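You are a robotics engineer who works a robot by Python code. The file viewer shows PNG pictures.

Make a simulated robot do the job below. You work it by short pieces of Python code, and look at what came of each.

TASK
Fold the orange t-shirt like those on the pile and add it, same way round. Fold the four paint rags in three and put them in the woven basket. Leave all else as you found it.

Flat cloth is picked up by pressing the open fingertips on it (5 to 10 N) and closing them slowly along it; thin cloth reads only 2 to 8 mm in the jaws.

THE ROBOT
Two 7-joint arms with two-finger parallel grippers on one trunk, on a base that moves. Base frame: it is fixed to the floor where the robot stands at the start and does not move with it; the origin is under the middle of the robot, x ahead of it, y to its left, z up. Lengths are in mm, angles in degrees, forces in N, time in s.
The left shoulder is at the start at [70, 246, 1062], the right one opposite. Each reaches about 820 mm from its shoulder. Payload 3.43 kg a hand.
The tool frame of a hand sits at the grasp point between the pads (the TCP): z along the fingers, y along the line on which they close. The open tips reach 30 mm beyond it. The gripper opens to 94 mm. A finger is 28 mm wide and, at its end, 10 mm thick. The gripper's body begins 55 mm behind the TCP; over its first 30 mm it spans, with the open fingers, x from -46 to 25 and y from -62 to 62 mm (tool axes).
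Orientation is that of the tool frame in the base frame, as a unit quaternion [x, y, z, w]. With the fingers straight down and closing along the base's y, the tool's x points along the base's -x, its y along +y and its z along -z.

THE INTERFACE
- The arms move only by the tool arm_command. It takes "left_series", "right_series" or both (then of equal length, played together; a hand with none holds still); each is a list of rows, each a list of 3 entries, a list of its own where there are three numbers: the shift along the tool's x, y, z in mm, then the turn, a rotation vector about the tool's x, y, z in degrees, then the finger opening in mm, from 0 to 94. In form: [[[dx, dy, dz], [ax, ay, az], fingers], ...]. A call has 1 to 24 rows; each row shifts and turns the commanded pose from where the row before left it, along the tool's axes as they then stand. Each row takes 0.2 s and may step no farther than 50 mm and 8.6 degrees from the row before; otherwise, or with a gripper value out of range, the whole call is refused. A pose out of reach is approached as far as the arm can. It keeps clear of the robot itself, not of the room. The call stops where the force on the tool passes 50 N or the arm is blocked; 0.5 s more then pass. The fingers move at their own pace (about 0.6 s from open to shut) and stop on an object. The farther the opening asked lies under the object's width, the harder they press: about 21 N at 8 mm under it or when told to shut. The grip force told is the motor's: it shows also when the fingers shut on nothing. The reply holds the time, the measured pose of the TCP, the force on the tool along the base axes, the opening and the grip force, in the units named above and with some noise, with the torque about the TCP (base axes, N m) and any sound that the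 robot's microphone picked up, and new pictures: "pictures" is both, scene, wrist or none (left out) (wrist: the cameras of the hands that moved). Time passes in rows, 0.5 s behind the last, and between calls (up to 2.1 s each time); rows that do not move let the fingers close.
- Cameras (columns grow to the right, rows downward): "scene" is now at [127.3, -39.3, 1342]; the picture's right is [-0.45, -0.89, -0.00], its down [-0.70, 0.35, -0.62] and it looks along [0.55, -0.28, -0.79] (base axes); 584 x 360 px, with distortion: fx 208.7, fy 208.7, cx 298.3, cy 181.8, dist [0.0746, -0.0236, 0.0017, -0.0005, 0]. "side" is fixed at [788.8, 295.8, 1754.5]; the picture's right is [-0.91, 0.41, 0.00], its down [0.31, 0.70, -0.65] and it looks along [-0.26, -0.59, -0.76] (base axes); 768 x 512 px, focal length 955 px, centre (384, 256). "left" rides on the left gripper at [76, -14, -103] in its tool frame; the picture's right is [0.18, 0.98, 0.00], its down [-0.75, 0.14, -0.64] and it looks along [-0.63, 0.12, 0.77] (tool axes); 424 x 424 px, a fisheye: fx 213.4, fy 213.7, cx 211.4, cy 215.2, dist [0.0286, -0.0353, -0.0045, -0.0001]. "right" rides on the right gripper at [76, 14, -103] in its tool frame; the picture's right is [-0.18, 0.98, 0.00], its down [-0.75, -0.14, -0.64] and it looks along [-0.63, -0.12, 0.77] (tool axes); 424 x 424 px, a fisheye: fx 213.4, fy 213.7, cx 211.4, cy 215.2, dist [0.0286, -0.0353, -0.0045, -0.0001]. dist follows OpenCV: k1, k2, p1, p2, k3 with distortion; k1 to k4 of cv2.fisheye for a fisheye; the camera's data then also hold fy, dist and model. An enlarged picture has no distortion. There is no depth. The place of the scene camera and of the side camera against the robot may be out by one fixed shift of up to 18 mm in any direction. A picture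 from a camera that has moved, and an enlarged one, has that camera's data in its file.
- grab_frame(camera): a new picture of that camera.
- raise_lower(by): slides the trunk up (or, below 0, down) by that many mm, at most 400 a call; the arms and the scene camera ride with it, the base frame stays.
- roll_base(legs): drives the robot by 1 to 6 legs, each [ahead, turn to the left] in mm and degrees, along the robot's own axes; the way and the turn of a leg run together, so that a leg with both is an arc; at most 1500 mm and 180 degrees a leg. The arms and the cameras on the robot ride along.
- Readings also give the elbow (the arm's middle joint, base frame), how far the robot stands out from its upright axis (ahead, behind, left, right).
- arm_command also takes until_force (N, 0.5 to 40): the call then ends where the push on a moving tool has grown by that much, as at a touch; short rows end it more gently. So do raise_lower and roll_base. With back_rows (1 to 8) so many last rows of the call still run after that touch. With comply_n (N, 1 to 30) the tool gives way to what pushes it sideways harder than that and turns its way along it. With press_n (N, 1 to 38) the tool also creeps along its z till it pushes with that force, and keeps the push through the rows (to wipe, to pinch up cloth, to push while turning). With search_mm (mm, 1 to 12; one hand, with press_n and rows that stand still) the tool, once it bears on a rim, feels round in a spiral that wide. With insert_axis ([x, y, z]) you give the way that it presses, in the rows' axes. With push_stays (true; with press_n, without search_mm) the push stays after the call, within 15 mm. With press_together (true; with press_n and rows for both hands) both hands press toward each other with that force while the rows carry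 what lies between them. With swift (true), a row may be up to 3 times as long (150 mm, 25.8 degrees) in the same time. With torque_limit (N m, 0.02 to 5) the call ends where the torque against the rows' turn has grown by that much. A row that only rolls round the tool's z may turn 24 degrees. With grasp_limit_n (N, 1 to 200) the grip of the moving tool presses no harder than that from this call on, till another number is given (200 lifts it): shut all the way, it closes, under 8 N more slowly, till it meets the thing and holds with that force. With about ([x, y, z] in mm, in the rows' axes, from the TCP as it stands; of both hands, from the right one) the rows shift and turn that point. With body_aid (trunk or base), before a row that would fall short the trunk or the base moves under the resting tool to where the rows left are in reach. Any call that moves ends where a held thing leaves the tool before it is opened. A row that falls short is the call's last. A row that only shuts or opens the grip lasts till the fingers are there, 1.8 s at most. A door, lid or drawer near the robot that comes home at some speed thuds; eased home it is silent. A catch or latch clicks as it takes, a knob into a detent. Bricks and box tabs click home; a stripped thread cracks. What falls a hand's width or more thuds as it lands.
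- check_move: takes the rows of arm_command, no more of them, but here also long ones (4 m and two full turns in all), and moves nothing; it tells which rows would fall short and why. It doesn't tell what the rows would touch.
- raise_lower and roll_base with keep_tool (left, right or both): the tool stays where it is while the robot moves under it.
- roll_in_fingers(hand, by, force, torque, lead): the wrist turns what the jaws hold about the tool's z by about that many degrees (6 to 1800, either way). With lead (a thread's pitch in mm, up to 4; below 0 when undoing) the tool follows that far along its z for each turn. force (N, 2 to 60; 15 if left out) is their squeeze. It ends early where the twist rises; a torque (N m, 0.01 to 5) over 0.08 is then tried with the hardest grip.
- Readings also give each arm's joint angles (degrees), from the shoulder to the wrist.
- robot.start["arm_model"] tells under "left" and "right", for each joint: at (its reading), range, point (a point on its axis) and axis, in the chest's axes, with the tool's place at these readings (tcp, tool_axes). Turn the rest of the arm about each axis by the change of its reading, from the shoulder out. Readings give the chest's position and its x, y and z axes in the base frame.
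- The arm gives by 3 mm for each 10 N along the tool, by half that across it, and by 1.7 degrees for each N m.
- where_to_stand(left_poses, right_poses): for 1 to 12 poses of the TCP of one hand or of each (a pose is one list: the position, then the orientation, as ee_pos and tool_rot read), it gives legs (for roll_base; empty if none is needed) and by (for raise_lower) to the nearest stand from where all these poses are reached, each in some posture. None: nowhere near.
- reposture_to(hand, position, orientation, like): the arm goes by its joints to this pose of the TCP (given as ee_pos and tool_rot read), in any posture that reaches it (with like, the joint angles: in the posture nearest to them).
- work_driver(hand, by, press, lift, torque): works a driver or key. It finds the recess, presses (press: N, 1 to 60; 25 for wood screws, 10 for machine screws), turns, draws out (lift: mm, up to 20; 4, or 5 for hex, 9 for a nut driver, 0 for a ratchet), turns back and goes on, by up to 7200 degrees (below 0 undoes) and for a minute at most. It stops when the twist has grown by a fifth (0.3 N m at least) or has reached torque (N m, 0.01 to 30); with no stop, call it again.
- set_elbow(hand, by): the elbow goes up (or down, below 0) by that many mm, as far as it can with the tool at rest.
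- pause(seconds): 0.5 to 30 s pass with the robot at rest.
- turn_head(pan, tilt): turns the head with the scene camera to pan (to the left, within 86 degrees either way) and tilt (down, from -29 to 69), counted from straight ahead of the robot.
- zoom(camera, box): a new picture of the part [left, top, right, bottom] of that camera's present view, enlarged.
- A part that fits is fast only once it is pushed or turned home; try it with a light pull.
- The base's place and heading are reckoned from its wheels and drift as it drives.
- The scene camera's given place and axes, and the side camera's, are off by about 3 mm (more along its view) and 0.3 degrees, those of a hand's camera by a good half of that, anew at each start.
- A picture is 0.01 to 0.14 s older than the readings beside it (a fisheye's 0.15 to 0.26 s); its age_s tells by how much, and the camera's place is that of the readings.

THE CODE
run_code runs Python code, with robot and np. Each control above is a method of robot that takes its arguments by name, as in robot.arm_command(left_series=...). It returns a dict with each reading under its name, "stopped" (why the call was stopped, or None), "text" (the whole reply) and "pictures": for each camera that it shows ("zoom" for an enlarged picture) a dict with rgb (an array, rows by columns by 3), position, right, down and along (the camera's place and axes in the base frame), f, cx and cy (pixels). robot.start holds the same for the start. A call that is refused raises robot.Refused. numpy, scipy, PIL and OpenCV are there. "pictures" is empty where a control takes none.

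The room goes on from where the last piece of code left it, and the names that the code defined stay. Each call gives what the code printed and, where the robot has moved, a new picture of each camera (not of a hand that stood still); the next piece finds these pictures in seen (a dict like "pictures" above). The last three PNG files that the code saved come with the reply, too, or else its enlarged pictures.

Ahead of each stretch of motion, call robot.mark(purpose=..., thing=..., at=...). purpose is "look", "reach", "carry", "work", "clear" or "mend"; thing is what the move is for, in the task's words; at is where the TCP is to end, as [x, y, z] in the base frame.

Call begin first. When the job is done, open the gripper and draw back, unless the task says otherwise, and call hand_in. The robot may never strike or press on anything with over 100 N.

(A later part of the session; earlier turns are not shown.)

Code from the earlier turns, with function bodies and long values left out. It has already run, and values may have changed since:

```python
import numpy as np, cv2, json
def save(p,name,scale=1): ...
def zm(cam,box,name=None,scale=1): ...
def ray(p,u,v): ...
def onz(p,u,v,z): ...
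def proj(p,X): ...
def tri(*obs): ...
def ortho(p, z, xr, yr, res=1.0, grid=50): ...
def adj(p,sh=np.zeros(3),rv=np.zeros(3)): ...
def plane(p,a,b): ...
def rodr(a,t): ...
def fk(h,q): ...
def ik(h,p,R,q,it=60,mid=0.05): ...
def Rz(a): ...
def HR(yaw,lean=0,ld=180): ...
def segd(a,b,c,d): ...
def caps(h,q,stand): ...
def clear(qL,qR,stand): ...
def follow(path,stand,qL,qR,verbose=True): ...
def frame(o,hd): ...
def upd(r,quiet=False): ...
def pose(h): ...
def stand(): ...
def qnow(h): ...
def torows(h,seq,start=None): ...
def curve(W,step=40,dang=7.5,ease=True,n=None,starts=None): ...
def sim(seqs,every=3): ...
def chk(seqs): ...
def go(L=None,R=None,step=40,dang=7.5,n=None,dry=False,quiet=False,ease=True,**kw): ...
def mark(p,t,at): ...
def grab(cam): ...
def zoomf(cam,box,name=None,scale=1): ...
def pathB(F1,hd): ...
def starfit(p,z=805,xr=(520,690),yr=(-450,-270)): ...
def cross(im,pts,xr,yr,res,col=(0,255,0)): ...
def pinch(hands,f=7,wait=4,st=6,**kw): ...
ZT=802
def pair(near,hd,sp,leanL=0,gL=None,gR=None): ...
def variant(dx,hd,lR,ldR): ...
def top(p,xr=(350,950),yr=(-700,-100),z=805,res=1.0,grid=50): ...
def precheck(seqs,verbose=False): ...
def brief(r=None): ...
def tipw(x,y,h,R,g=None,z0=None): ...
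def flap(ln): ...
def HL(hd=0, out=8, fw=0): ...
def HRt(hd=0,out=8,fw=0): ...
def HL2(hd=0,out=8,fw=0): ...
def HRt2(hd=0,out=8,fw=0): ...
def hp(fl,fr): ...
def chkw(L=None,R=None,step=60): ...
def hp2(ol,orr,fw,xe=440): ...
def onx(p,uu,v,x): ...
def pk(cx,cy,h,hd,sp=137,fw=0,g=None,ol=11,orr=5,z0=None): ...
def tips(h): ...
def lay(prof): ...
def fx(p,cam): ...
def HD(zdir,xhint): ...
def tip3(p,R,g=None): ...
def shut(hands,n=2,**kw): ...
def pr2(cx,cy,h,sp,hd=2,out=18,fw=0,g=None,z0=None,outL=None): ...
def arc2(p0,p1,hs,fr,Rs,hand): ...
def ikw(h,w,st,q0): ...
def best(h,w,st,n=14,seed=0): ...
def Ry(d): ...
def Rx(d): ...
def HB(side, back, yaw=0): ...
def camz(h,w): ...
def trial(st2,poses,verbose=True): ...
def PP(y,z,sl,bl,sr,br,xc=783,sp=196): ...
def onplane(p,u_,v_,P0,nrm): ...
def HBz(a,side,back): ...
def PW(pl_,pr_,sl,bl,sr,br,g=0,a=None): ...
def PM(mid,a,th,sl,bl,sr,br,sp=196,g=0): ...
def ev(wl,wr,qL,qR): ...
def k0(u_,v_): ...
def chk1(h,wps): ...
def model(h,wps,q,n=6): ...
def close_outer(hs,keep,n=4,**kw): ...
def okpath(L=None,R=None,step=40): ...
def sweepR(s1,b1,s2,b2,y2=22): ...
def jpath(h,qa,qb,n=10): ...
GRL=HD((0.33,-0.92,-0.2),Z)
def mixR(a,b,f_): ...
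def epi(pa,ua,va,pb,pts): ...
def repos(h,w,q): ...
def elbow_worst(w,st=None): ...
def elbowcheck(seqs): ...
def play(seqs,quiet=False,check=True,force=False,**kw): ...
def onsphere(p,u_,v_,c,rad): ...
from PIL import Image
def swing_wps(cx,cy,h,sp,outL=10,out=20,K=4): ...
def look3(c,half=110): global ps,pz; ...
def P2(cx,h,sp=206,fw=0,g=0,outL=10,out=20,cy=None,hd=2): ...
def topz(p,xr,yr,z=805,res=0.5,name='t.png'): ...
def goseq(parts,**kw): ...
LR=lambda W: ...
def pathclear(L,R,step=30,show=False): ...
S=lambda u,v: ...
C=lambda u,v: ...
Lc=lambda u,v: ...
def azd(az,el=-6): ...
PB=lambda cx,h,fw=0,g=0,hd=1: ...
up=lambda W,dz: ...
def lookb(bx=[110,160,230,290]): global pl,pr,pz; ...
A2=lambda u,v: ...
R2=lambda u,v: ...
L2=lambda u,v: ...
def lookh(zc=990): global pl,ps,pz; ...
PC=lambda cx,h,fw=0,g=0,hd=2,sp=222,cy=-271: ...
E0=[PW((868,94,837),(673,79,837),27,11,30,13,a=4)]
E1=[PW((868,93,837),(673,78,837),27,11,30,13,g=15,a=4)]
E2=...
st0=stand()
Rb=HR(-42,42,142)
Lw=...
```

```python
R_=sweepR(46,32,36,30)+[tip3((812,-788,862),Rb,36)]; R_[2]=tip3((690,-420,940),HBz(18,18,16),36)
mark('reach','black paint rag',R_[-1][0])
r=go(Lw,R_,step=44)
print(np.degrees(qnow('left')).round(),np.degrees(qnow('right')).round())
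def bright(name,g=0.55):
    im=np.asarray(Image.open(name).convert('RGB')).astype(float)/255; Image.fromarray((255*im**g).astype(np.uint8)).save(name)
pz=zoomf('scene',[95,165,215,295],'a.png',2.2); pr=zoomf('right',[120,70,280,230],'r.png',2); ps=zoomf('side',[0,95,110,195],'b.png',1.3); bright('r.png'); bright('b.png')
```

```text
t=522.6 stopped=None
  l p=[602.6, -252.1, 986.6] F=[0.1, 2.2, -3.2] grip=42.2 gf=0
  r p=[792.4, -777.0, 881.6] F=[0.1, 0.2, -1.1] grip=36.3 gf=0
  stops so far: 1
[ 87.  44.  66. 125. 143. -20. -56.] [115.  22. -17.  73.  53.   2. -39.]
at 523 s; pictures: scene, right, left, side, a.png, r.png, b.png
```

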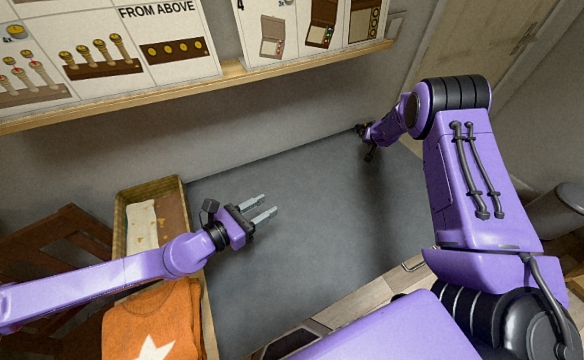

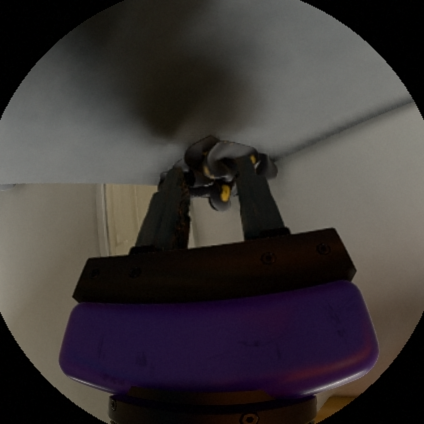

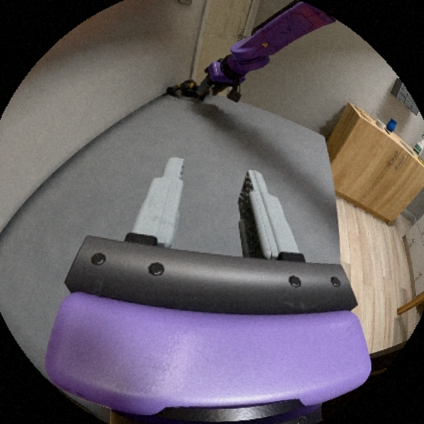

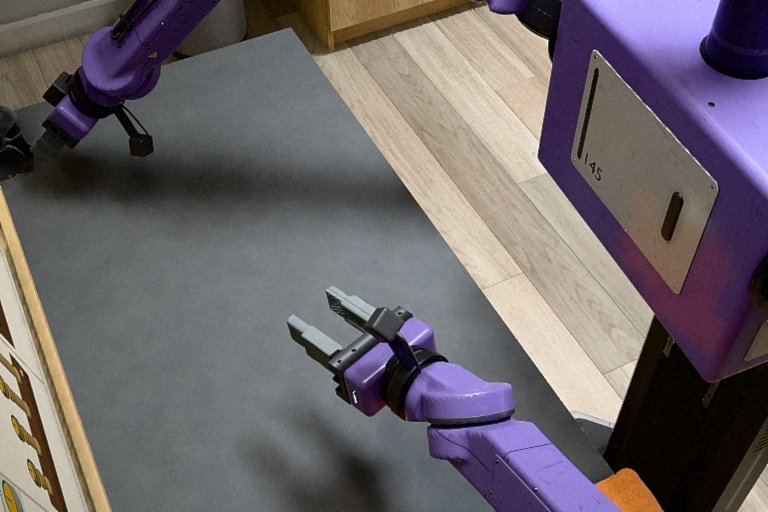

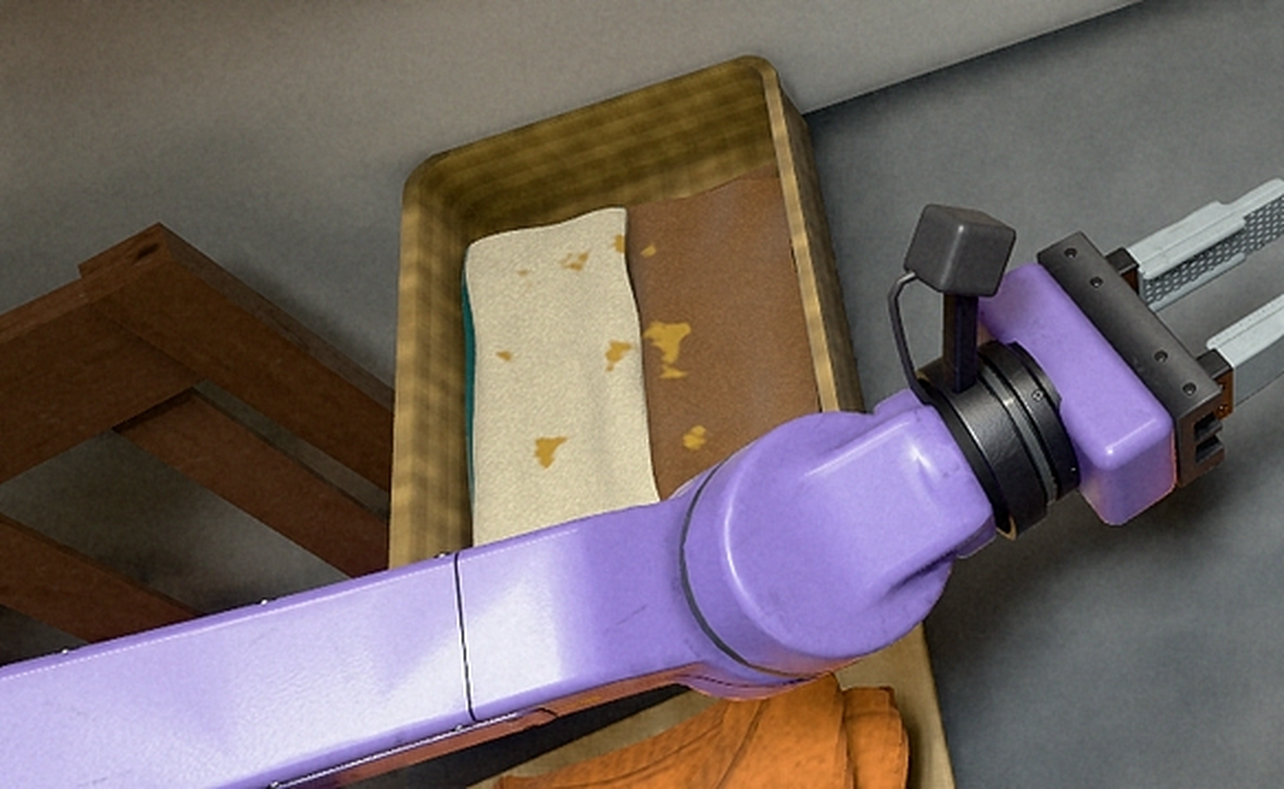

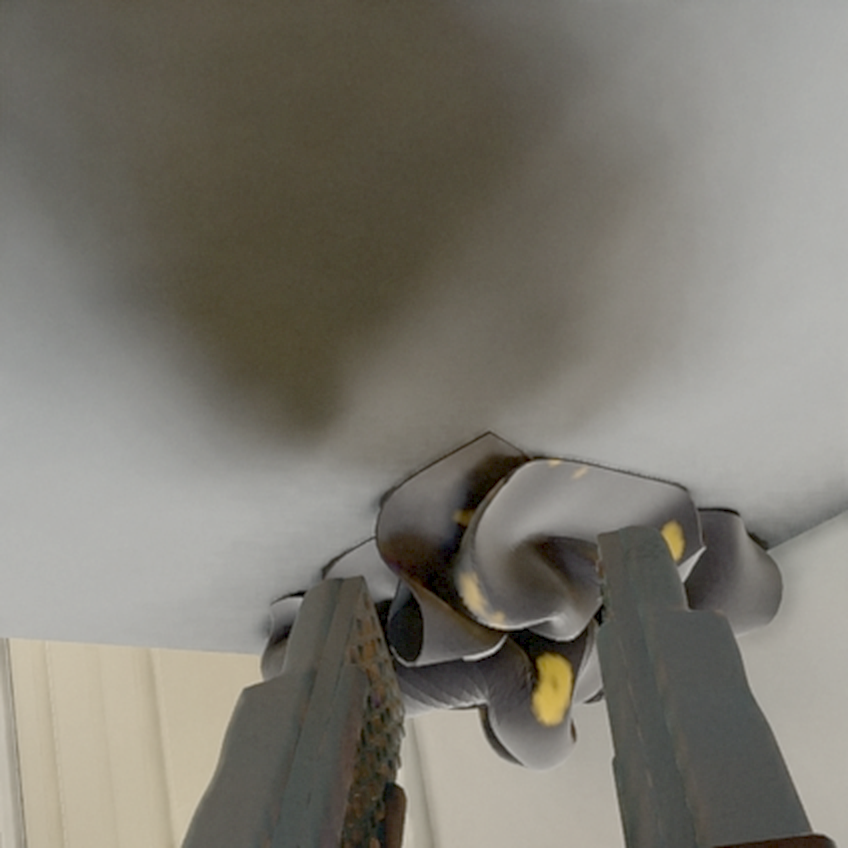

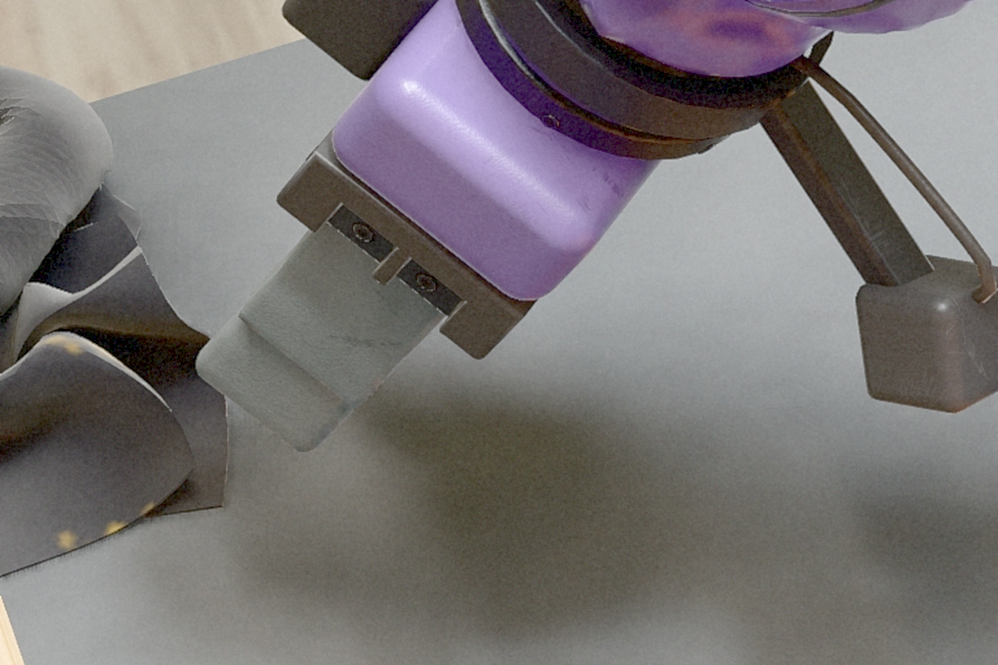

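```python
pr=zoomf('right',[170,120,260,205],'r.png',2.2); bright('r.png',0.5)
pl=zoomf('left',[158,66,228,126],'l.png',2); bright('l.png',0.5)
```

```text
at 523 s; pictures: r.png, l.png
```

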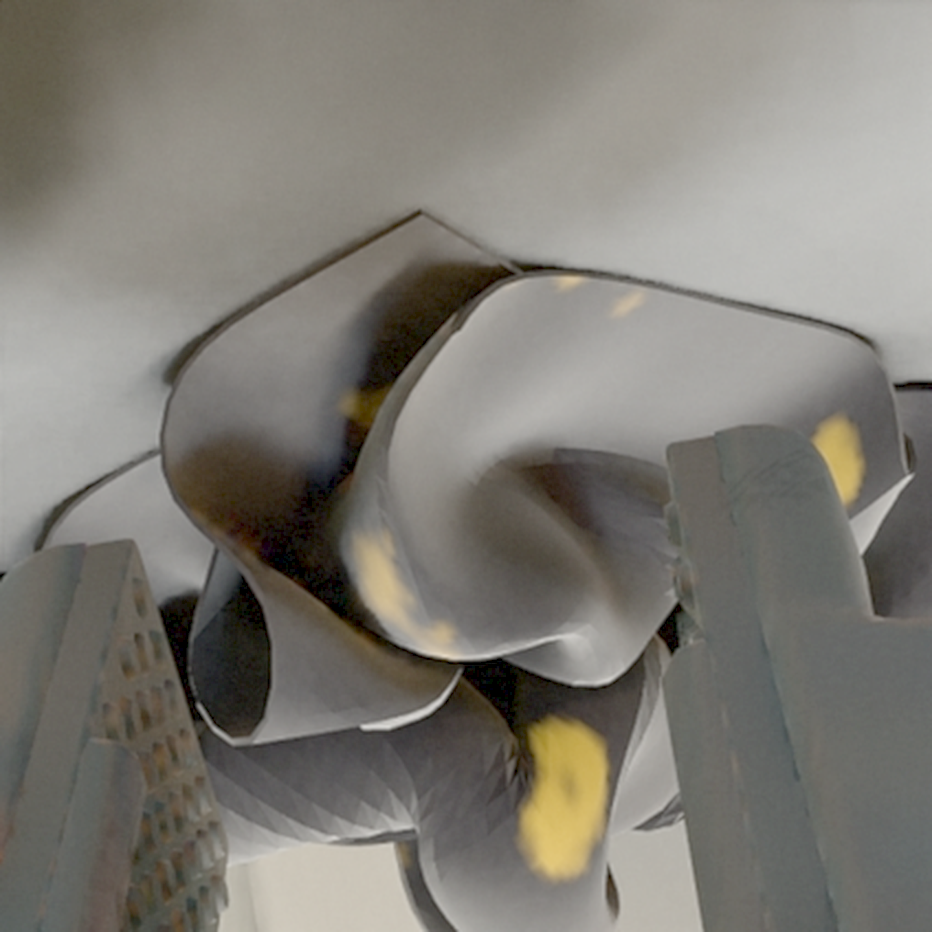

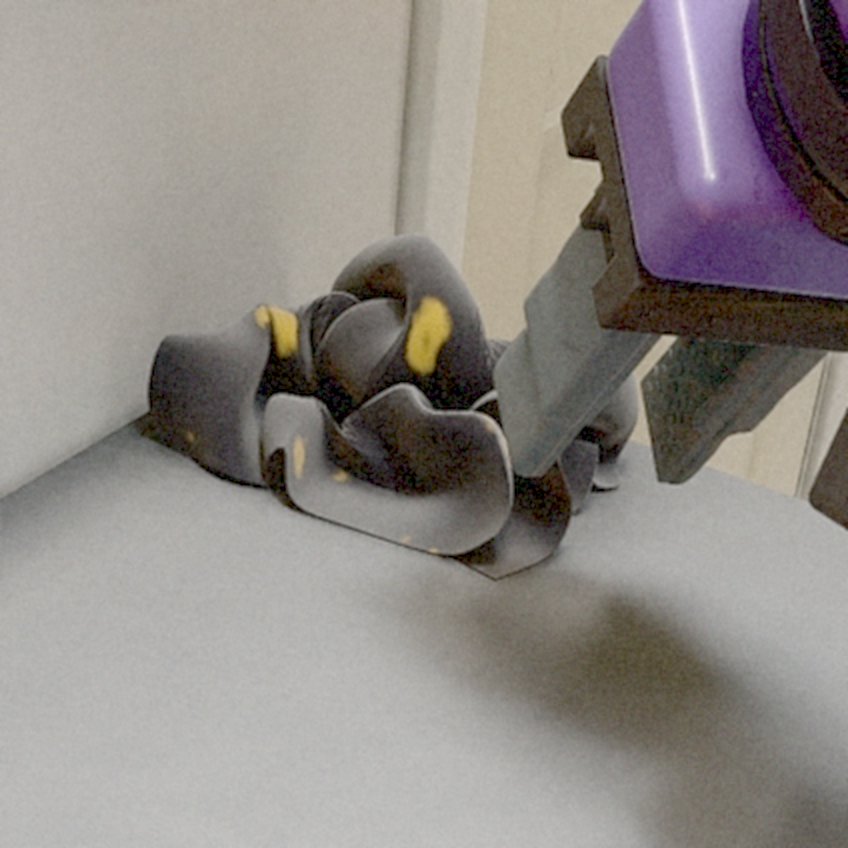

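```python
Rr_=lambda u,v:(pr,u/2.2,v/2.2); Sb=lambda u,v:(ps,u/1.3,v/1.3)
print('corner',tri(Rr_(420,211),Sb(222,506),Lc(496,579)),onz(pr,420/2.2,211/2.2,803).round())
print('P',onz(pr,520/2.2,272/2.2,804).round(),'Q',[onz(pr,u/2.2,v/2.2,804).round() for u,v in [(330,255),(250,305),(180,365)]])
es=[(x/1.3,y/1.3) for x,y in [(0,577),(115,532),(160,502),(193,468),(185,435),(160,395),(110,352),(65,332),(30,350),(0,378)]]
for uv in [(700,292),(570,270),(510,278),(455,320),(400,385),(360,460),(345,540),(380,620),(450,660)]: print(uv,*epi(pr,uv[0]/2.2,uv[1]/2.2,ps,es))
eq=[(x/1.3,y/1.3) for x,y in [(222,506),(229,430),(226,390),(210,338),(178,315),(140,250)]]
for uv in [(250,305),(180,375),(163,450),(190,515)]: print('Q',uv,*epi(pr,uv[0]/2.2,uv[1]/2.2,ps,eq))
```

```text
corner (array([ 841.5, -813.6,  798.6]), [1.4, 0.4, 1.3]) [ 838. -810.  803.]
P [ 854. -813.  804.] Q [array([ 834., -819.,  804.]), array([ 832., -830.,  804.]), array([ 832., -843.,  804.])]
(700, 292) [ 872.2 -805.1  806.2] 0.0
(570, 270) [ 859.9 -811.6  803.2] 0.0
(510, 278) [ 852.2 -813.2  805.1] 0.0
(455, 320) [ 843.7 -813.8  811.3] 0.0
(400, 385) [ 843.4 -822.5  813.9] 0.1
(360, 460) [ 845.9 -832.8  817. ] 0.0
(345, 540) [ 851.7 -843.5  820.5] 0.0
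(380, 620) [ 859.6 -848.4  827. ] 0.2
(450, 660) [ 858.8 -837.7  835.9] 0.2
Q (250, 305) [ 835.1 -833.6  801.3] 0.0
Q (180, 375) [ 833.1 -844.4  804.1] 0.0
Q (163, 450) [ 832.8 -849.   810.6] 0.0
Q (190, 515) [ 834.3 -848.1  818.3] 0.0
at 523 s; pictures: none, as the robot has not moved
```

```python
def lowc(x,y,h,R,g):
    """waypoint that puts the LOWER corner of the finger tips at (x,y), h above the table"""
    sg=-np.sign(R[2,0]); c=R[:,0]*sg*11.0+R[:,2]*(-3)   # centre of the rounded corner from the tip's middle
    return tip3(np.array([x,y,ZT+h+3])-c,R,g)
for yaw,ln in [(-10,44),(-10,48),(-14,44),(-14,47),(-18,44),(-18,42),(-22,42)]:
    Rq=HR(yaw,ln,180+yaw); w=lowc(839,-829,-3,Rq,26); sh=np.array([248,-435,1170])
    print(yaw,ln,round(np.linalg.norm(w[0]-w[1][:,2]*190-sh)),okpath(None,[lowc(826,-826,12,Rq,26),w],22),'cam z',round((w[0]+Rq@[76,14,-103])[2]-ZT))
```

```text
-10 44 617 7 cam z 48
-10 48 612 7 cam z 39
-14 44 613 7 cam z 48
-14 47 608 7 cam z 41
-18 44 609 6 cam z 48
-18 42 613 6 cam z 53
-22 42 610 6 cam z 53
at 523 s; pictures: scene, side
```

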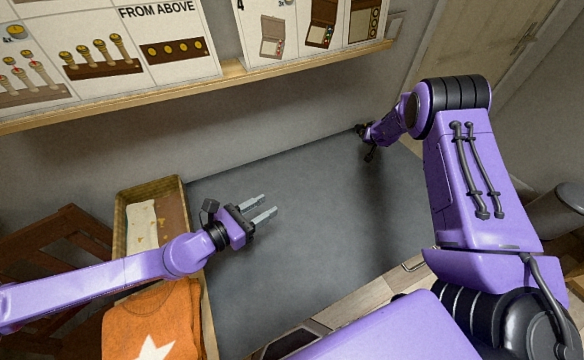

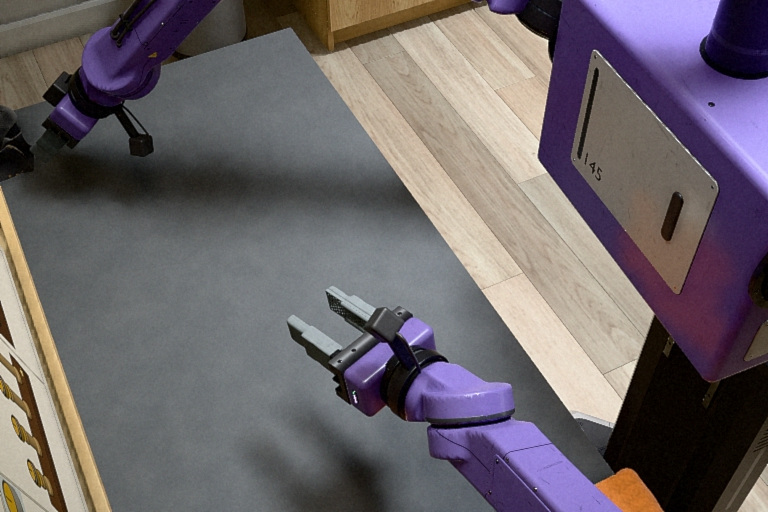

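```python
Rq=HR(-10,46,170)
R_=[lowc(820,-822,16,Rq,27),lowc(830,-827,7,Rq,26),lowc(838,-828,4,Rq,26)]
mark('reach','black paint rag',R_[-1][0])
r=go(None,R_,step=20)
pr=zoomf('right',[165,120,255,205],'r.png',2.2); bright('r.png',0.5)
ps=zoomf('side',[0,110,90,195],'b.png',1.3); bright('b.png'); pl=zoomf('left',[158,66,228,126],'l.png',2); bright('l.png',0.5)
```

```text
t=524.5 stopped=None
  l p=[602.4, -252.1, 986.4] F=[0.1, 2.1, -2.9] grip=42.2 gf=0
  r p=[825.7, -825.9, 835.4] F=[-0.5, 0.5, -0.4] grip=26.4 gf=0
  stops so far: 1
at 525 s; pictures: scene, right, side, r.png, b.png, l.png
```

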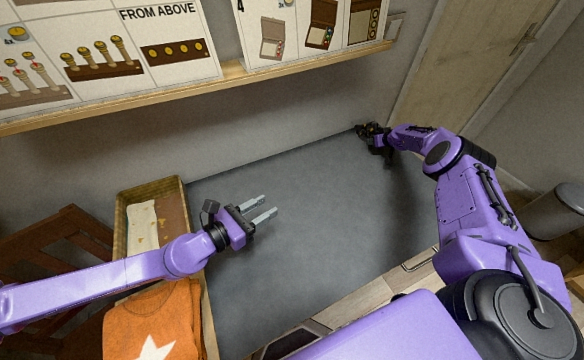

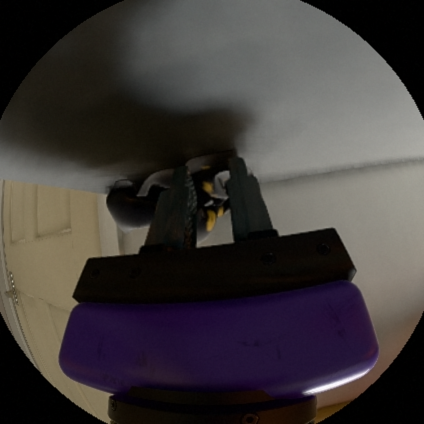

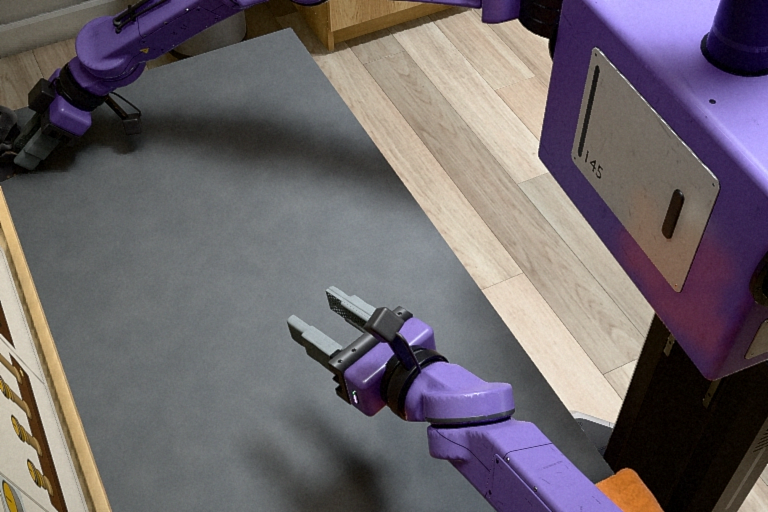

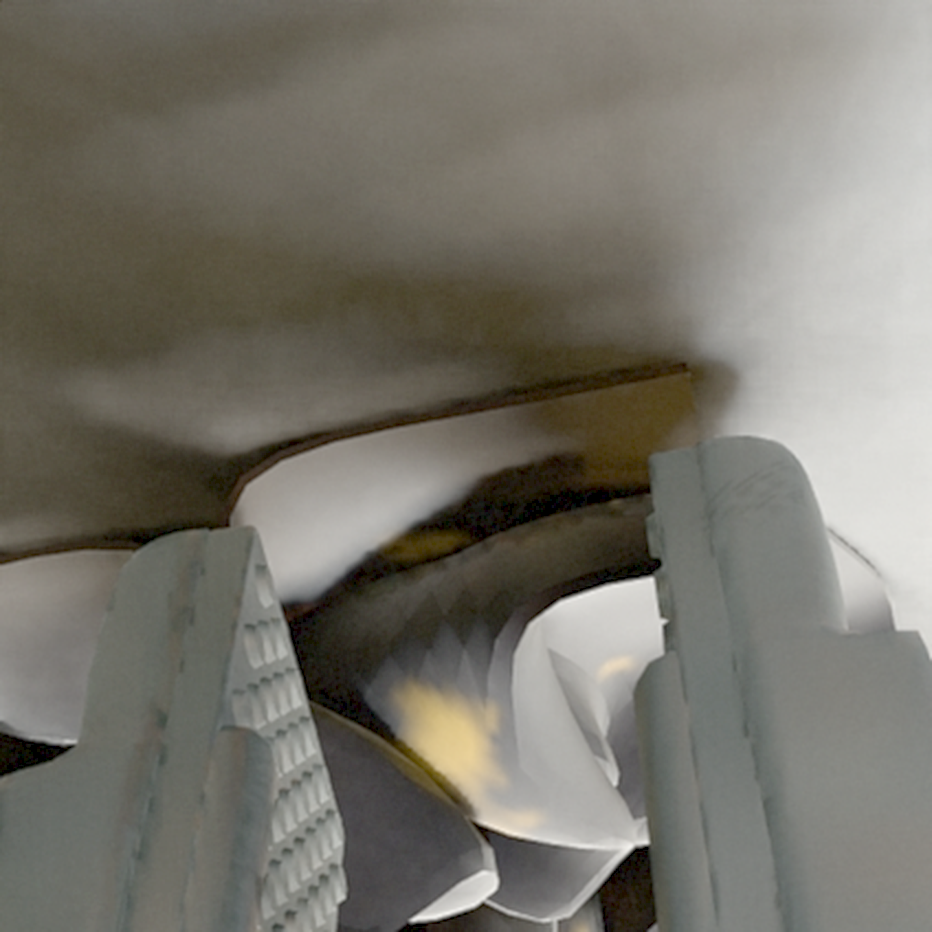

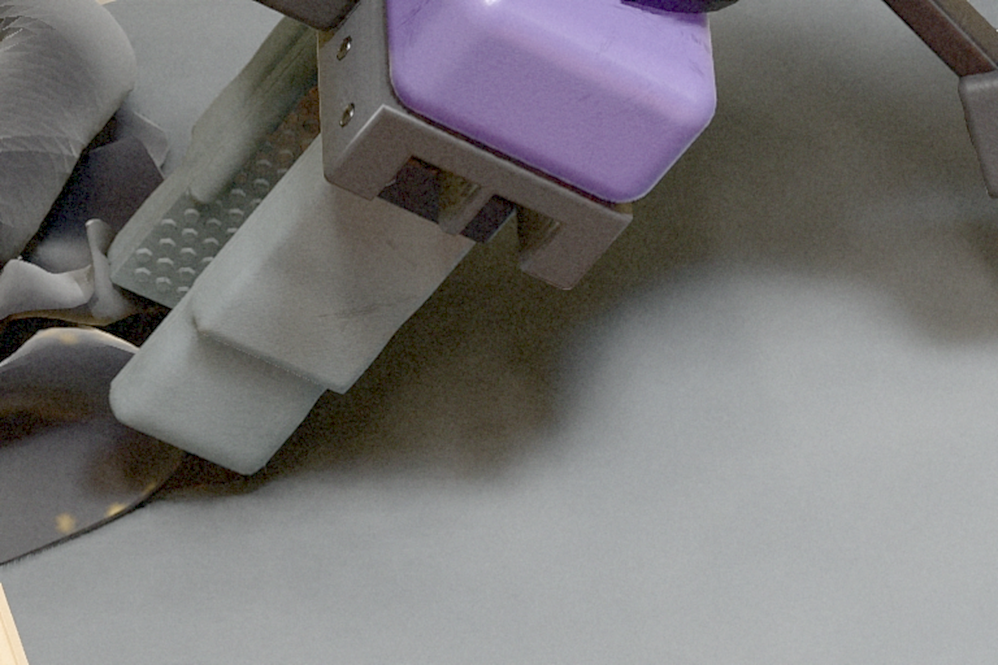

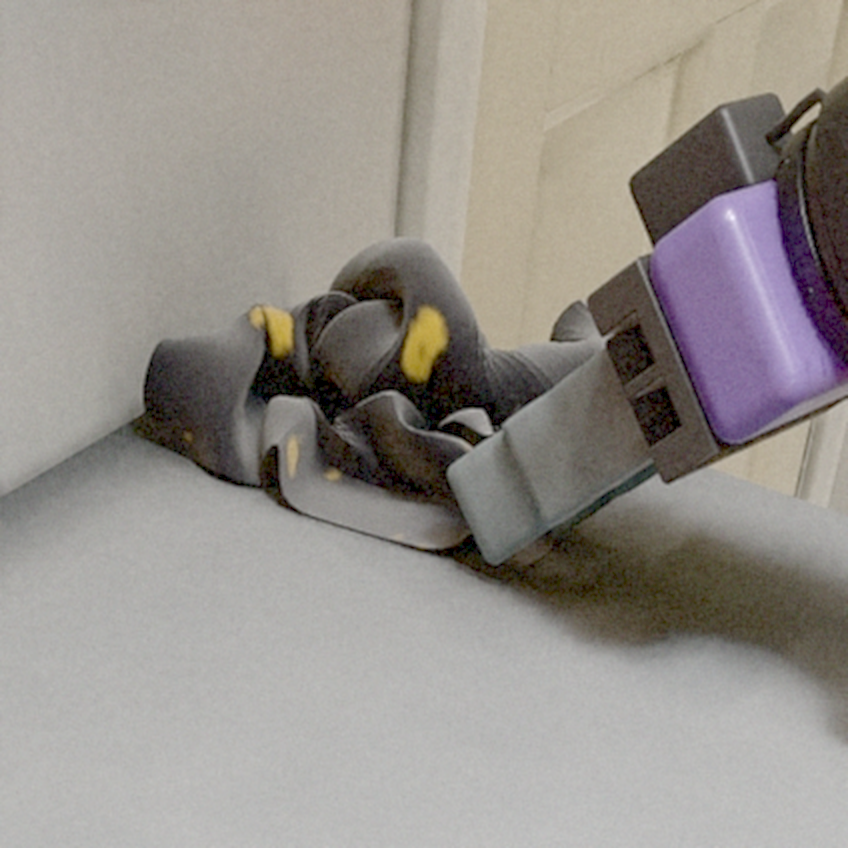

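```python
r=pinch(['right'],f=5.5,wait=3,st=4)
pr=zoomf('right',[165,120,255,205],'r.png',2.2); bright('r.png',0.5)
ps=zoomf('side',[0,110,90,195],'b.png',1.3); bright('b.png'); pl=zoomf('left',[158,66,228,126],'l.png',2); bright('l.png',0.5)
```

```text
t=532.8 stopped=None
  l p=[601.7, -251.5, 986.9] F=[-0.7, 2.0, -3.0] grip=42.2 gf=0
  r p=[832.9, -826.9, 831.8] F=[-1.4, 0.7, 5.7] grip=0.9 gf=1
  stops so far: 1
at 533 s; pictures: scene, right, side, r.png, b.png, l.png
```

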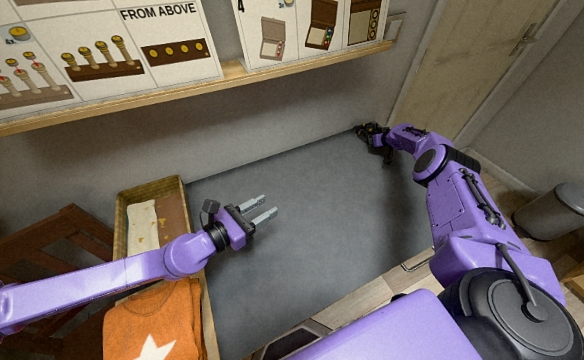

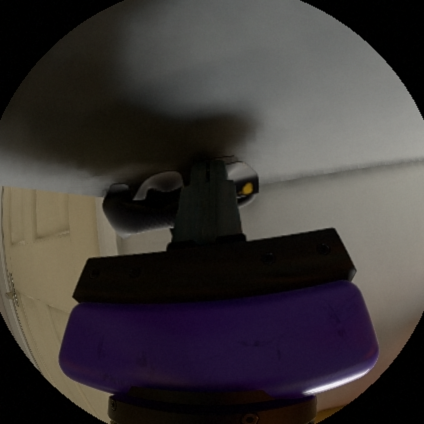

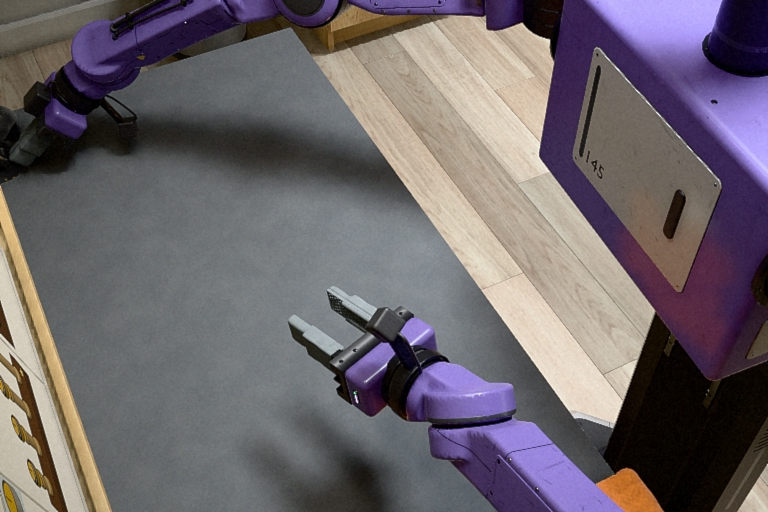

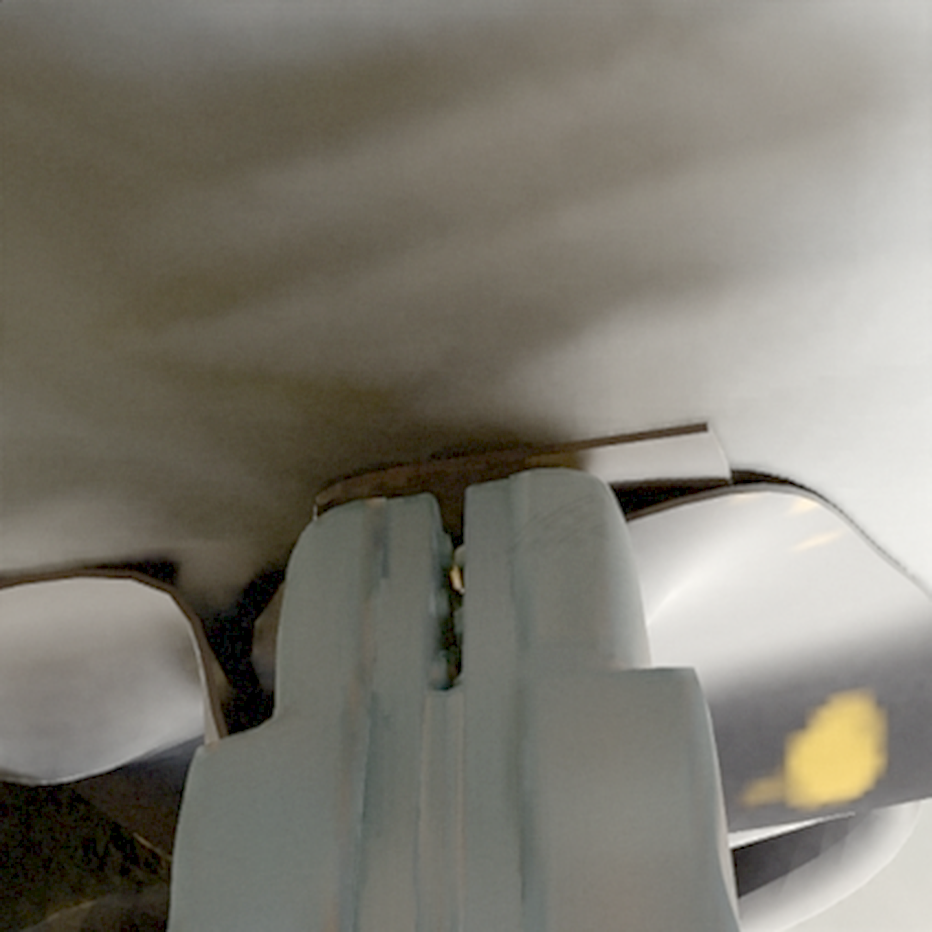

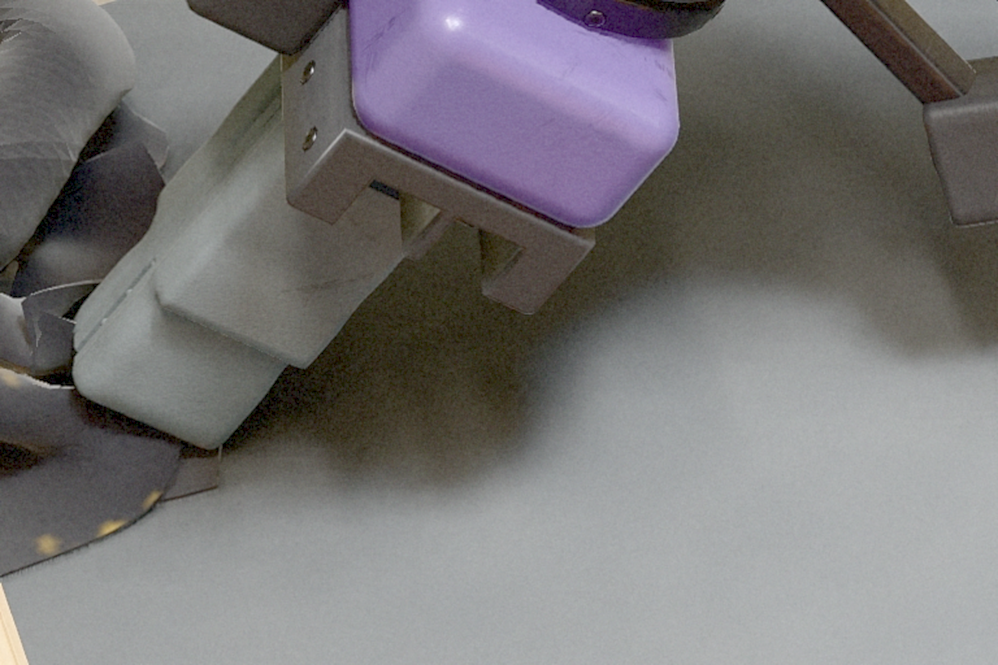

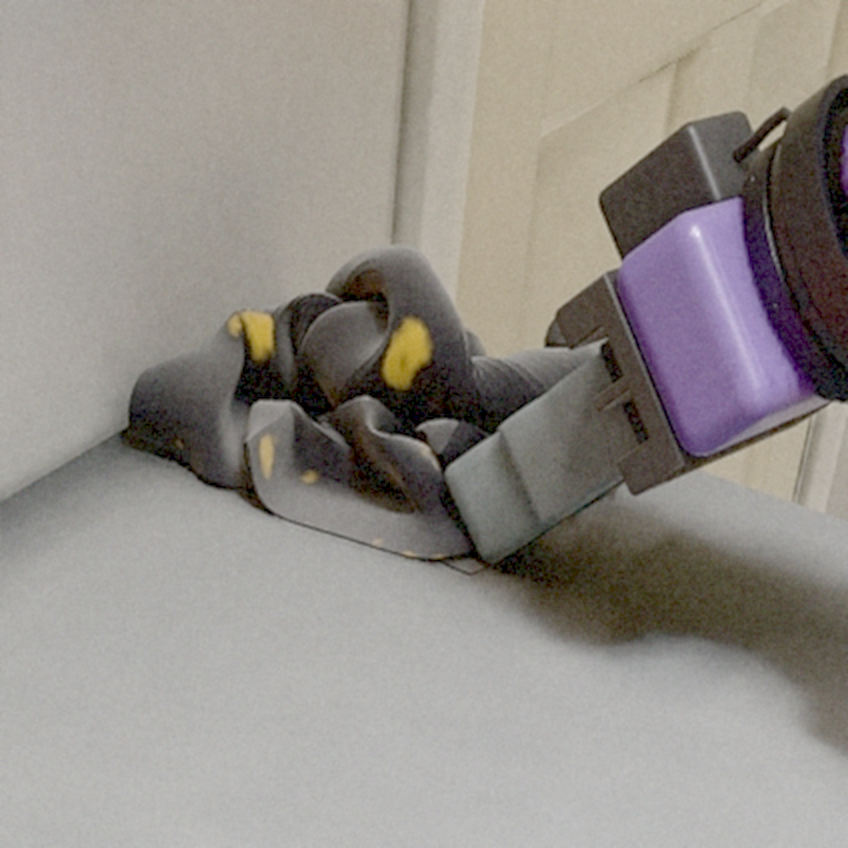

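```python
p0,R0_=pose('right')
R_=[(p0+[-35,10,-0.3],R0_,0),(p0+[-140,80,-0.3],R0_,0)]
print(okpath(None,R_,20))
mark('mend','black paint rag',R_[-1][0])
r=go(None,R_,step=20)
pr=zoomf('right',[140,110,280,230],'r.png',2); bright('r.png',0.55)
ps=zoomf('side',[20,100,190,240],'b.png',1.3); bright('b.png'); pl=zoomf('left',[158,66,258,146],'l.png',2); bright('l.png',0.5)
```

```text
10
t=535.2 stopped=None
  l p=[602.2, -251.8, 986.6] F=[-0.6, 1.7, -2.7] grip=42.2 gf=0
  r p=[694.3, -747.9, 831.3] F=[0.9, -2.7, 3.6] grip=0.3 gf=0
  stops so far: 1
at 535 s; pictures: scene, right, side, r.png, b.png, l.png
```

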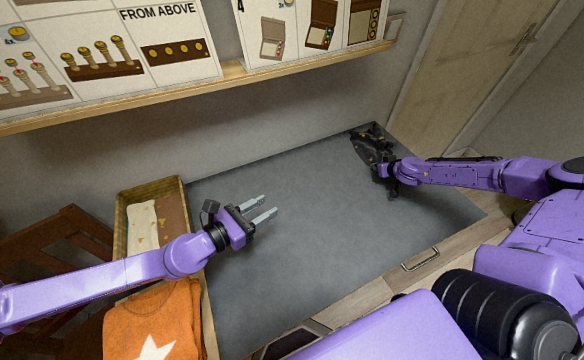

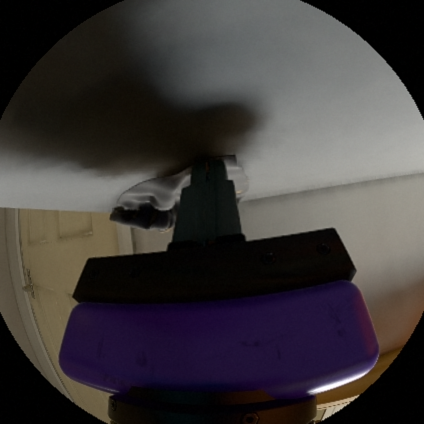

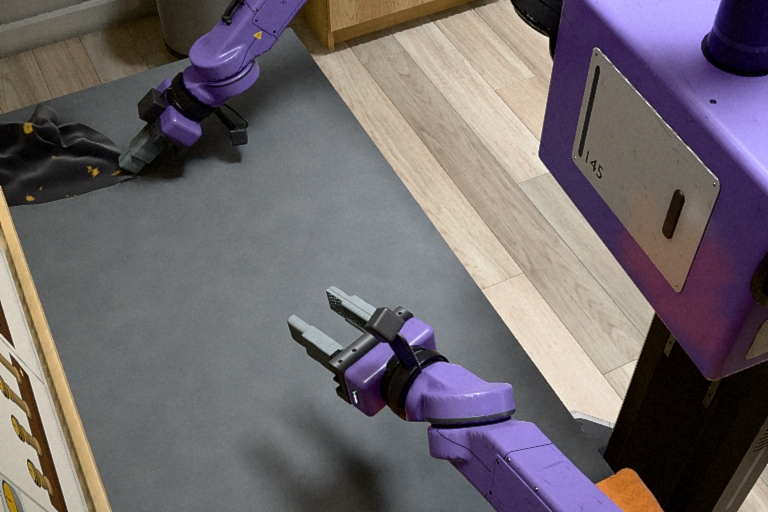

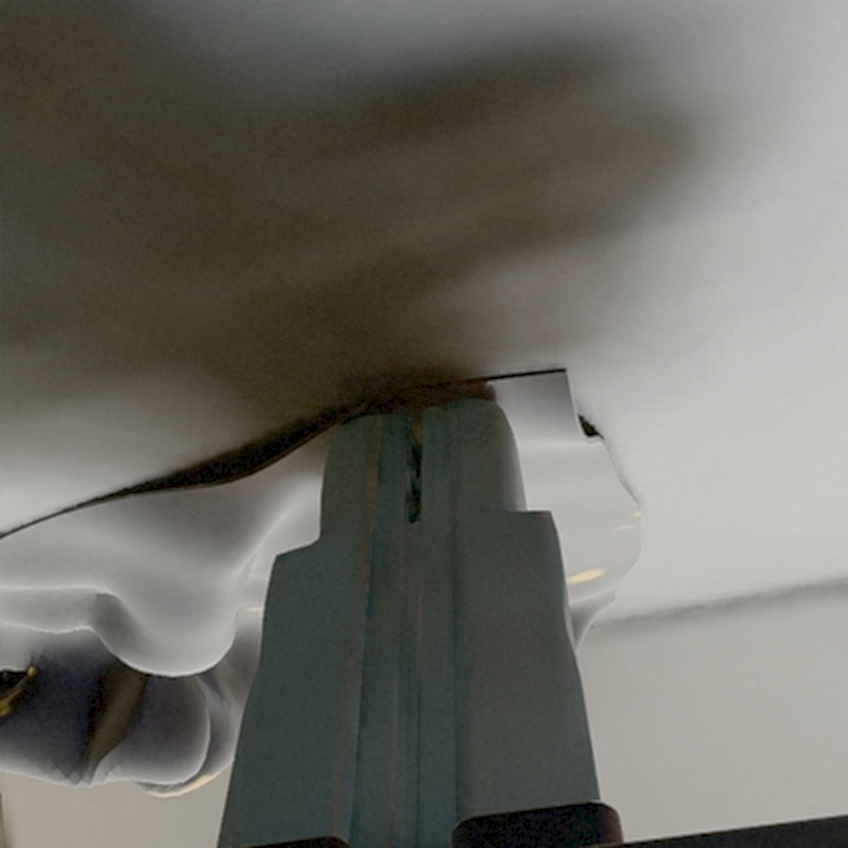

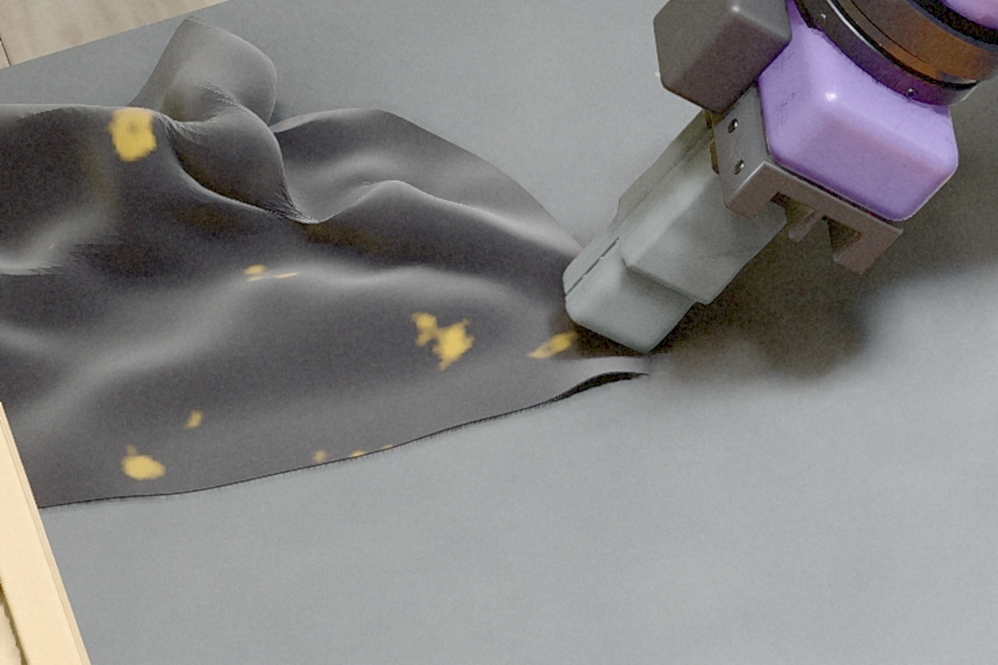

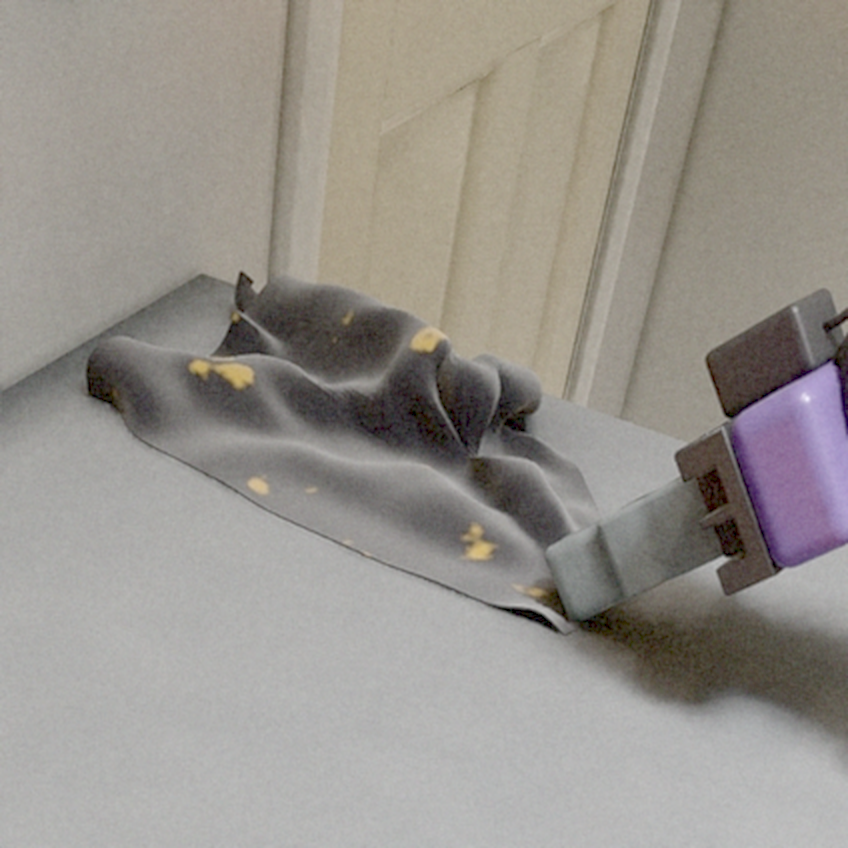

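```python
print('corner',onz(ps,648/1.3,375/1.3,803).round(),onz(pr,566/2,370/2,803).round(),tri(Sb(648,375),R2(566,370),Lc(570,633)))
print('P',[onz(ps,u/1.3,v/1.3,803).round()[:2] for u,v in [(555,400),(480,422),(380,450)]],'arch',epi(ps,605/1.3,373/1.3,pl,[(570/2,633/2),(552/2,617/2),(530/2,608/2),(500/2,605/2)]))
print('Q',[onz(pr,u/2,v/2,803).round()[:2] for u,v in [(490,378),(365,403),(130,490)]])
```

```text
corner [ 711. -734.  803.] [ 697. -730.  803.] (array([ 709.3, -733.2,  799.8]), [3.2, 2.2, 1.8])
P [array([ 739., -735.]), array([ 761., -735.]), array([ 791., -735.])] arch (array([ 722.2, -747.6,  795.5]), 0.0)
Q [array([ 694., -737.]), array([ 692., -752.]), array([ 703., -789.])]
at 535 s; pictures: none, as the robot has not moved
```

```python
Rv=HR(2,3,100)
R_=[(pose('right')[0]+[0,0,16],HR(-8,41,170),8),tipw(718,-746,34,HR(-3,20,165),30),tipw(722,-744,20,Rv,35)]
print(okpath(None,R_,22))
mark('reach','black paint rag',R_[-1][0])
r=go(None,R_,step=22)
pr=zoomf('right',[140,90,280,230],'r.png',2); bright('r.png',0.55)
ps=zoomf('side',[60,110,190,220],'b.png',1.3); bright('b.png'); pl=zoomf('left',[178,86,248,146],'l.png',2); bright('l.png',0.5)
```

```text
8
t=537.4 stopped=None
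  l p=[602.7, -251.9, 986.4] F=[-0.5, 2.0, -2.7] grip=42.2 gf=0
  r p=[720.9, -742.0, 849.5] F=[-0.4, -0.1, 0.0] grip=34.1 gf=0
  stops so far: 1
at 537 s; pictures: scene, right, side, r.png, b.png, l.png
```

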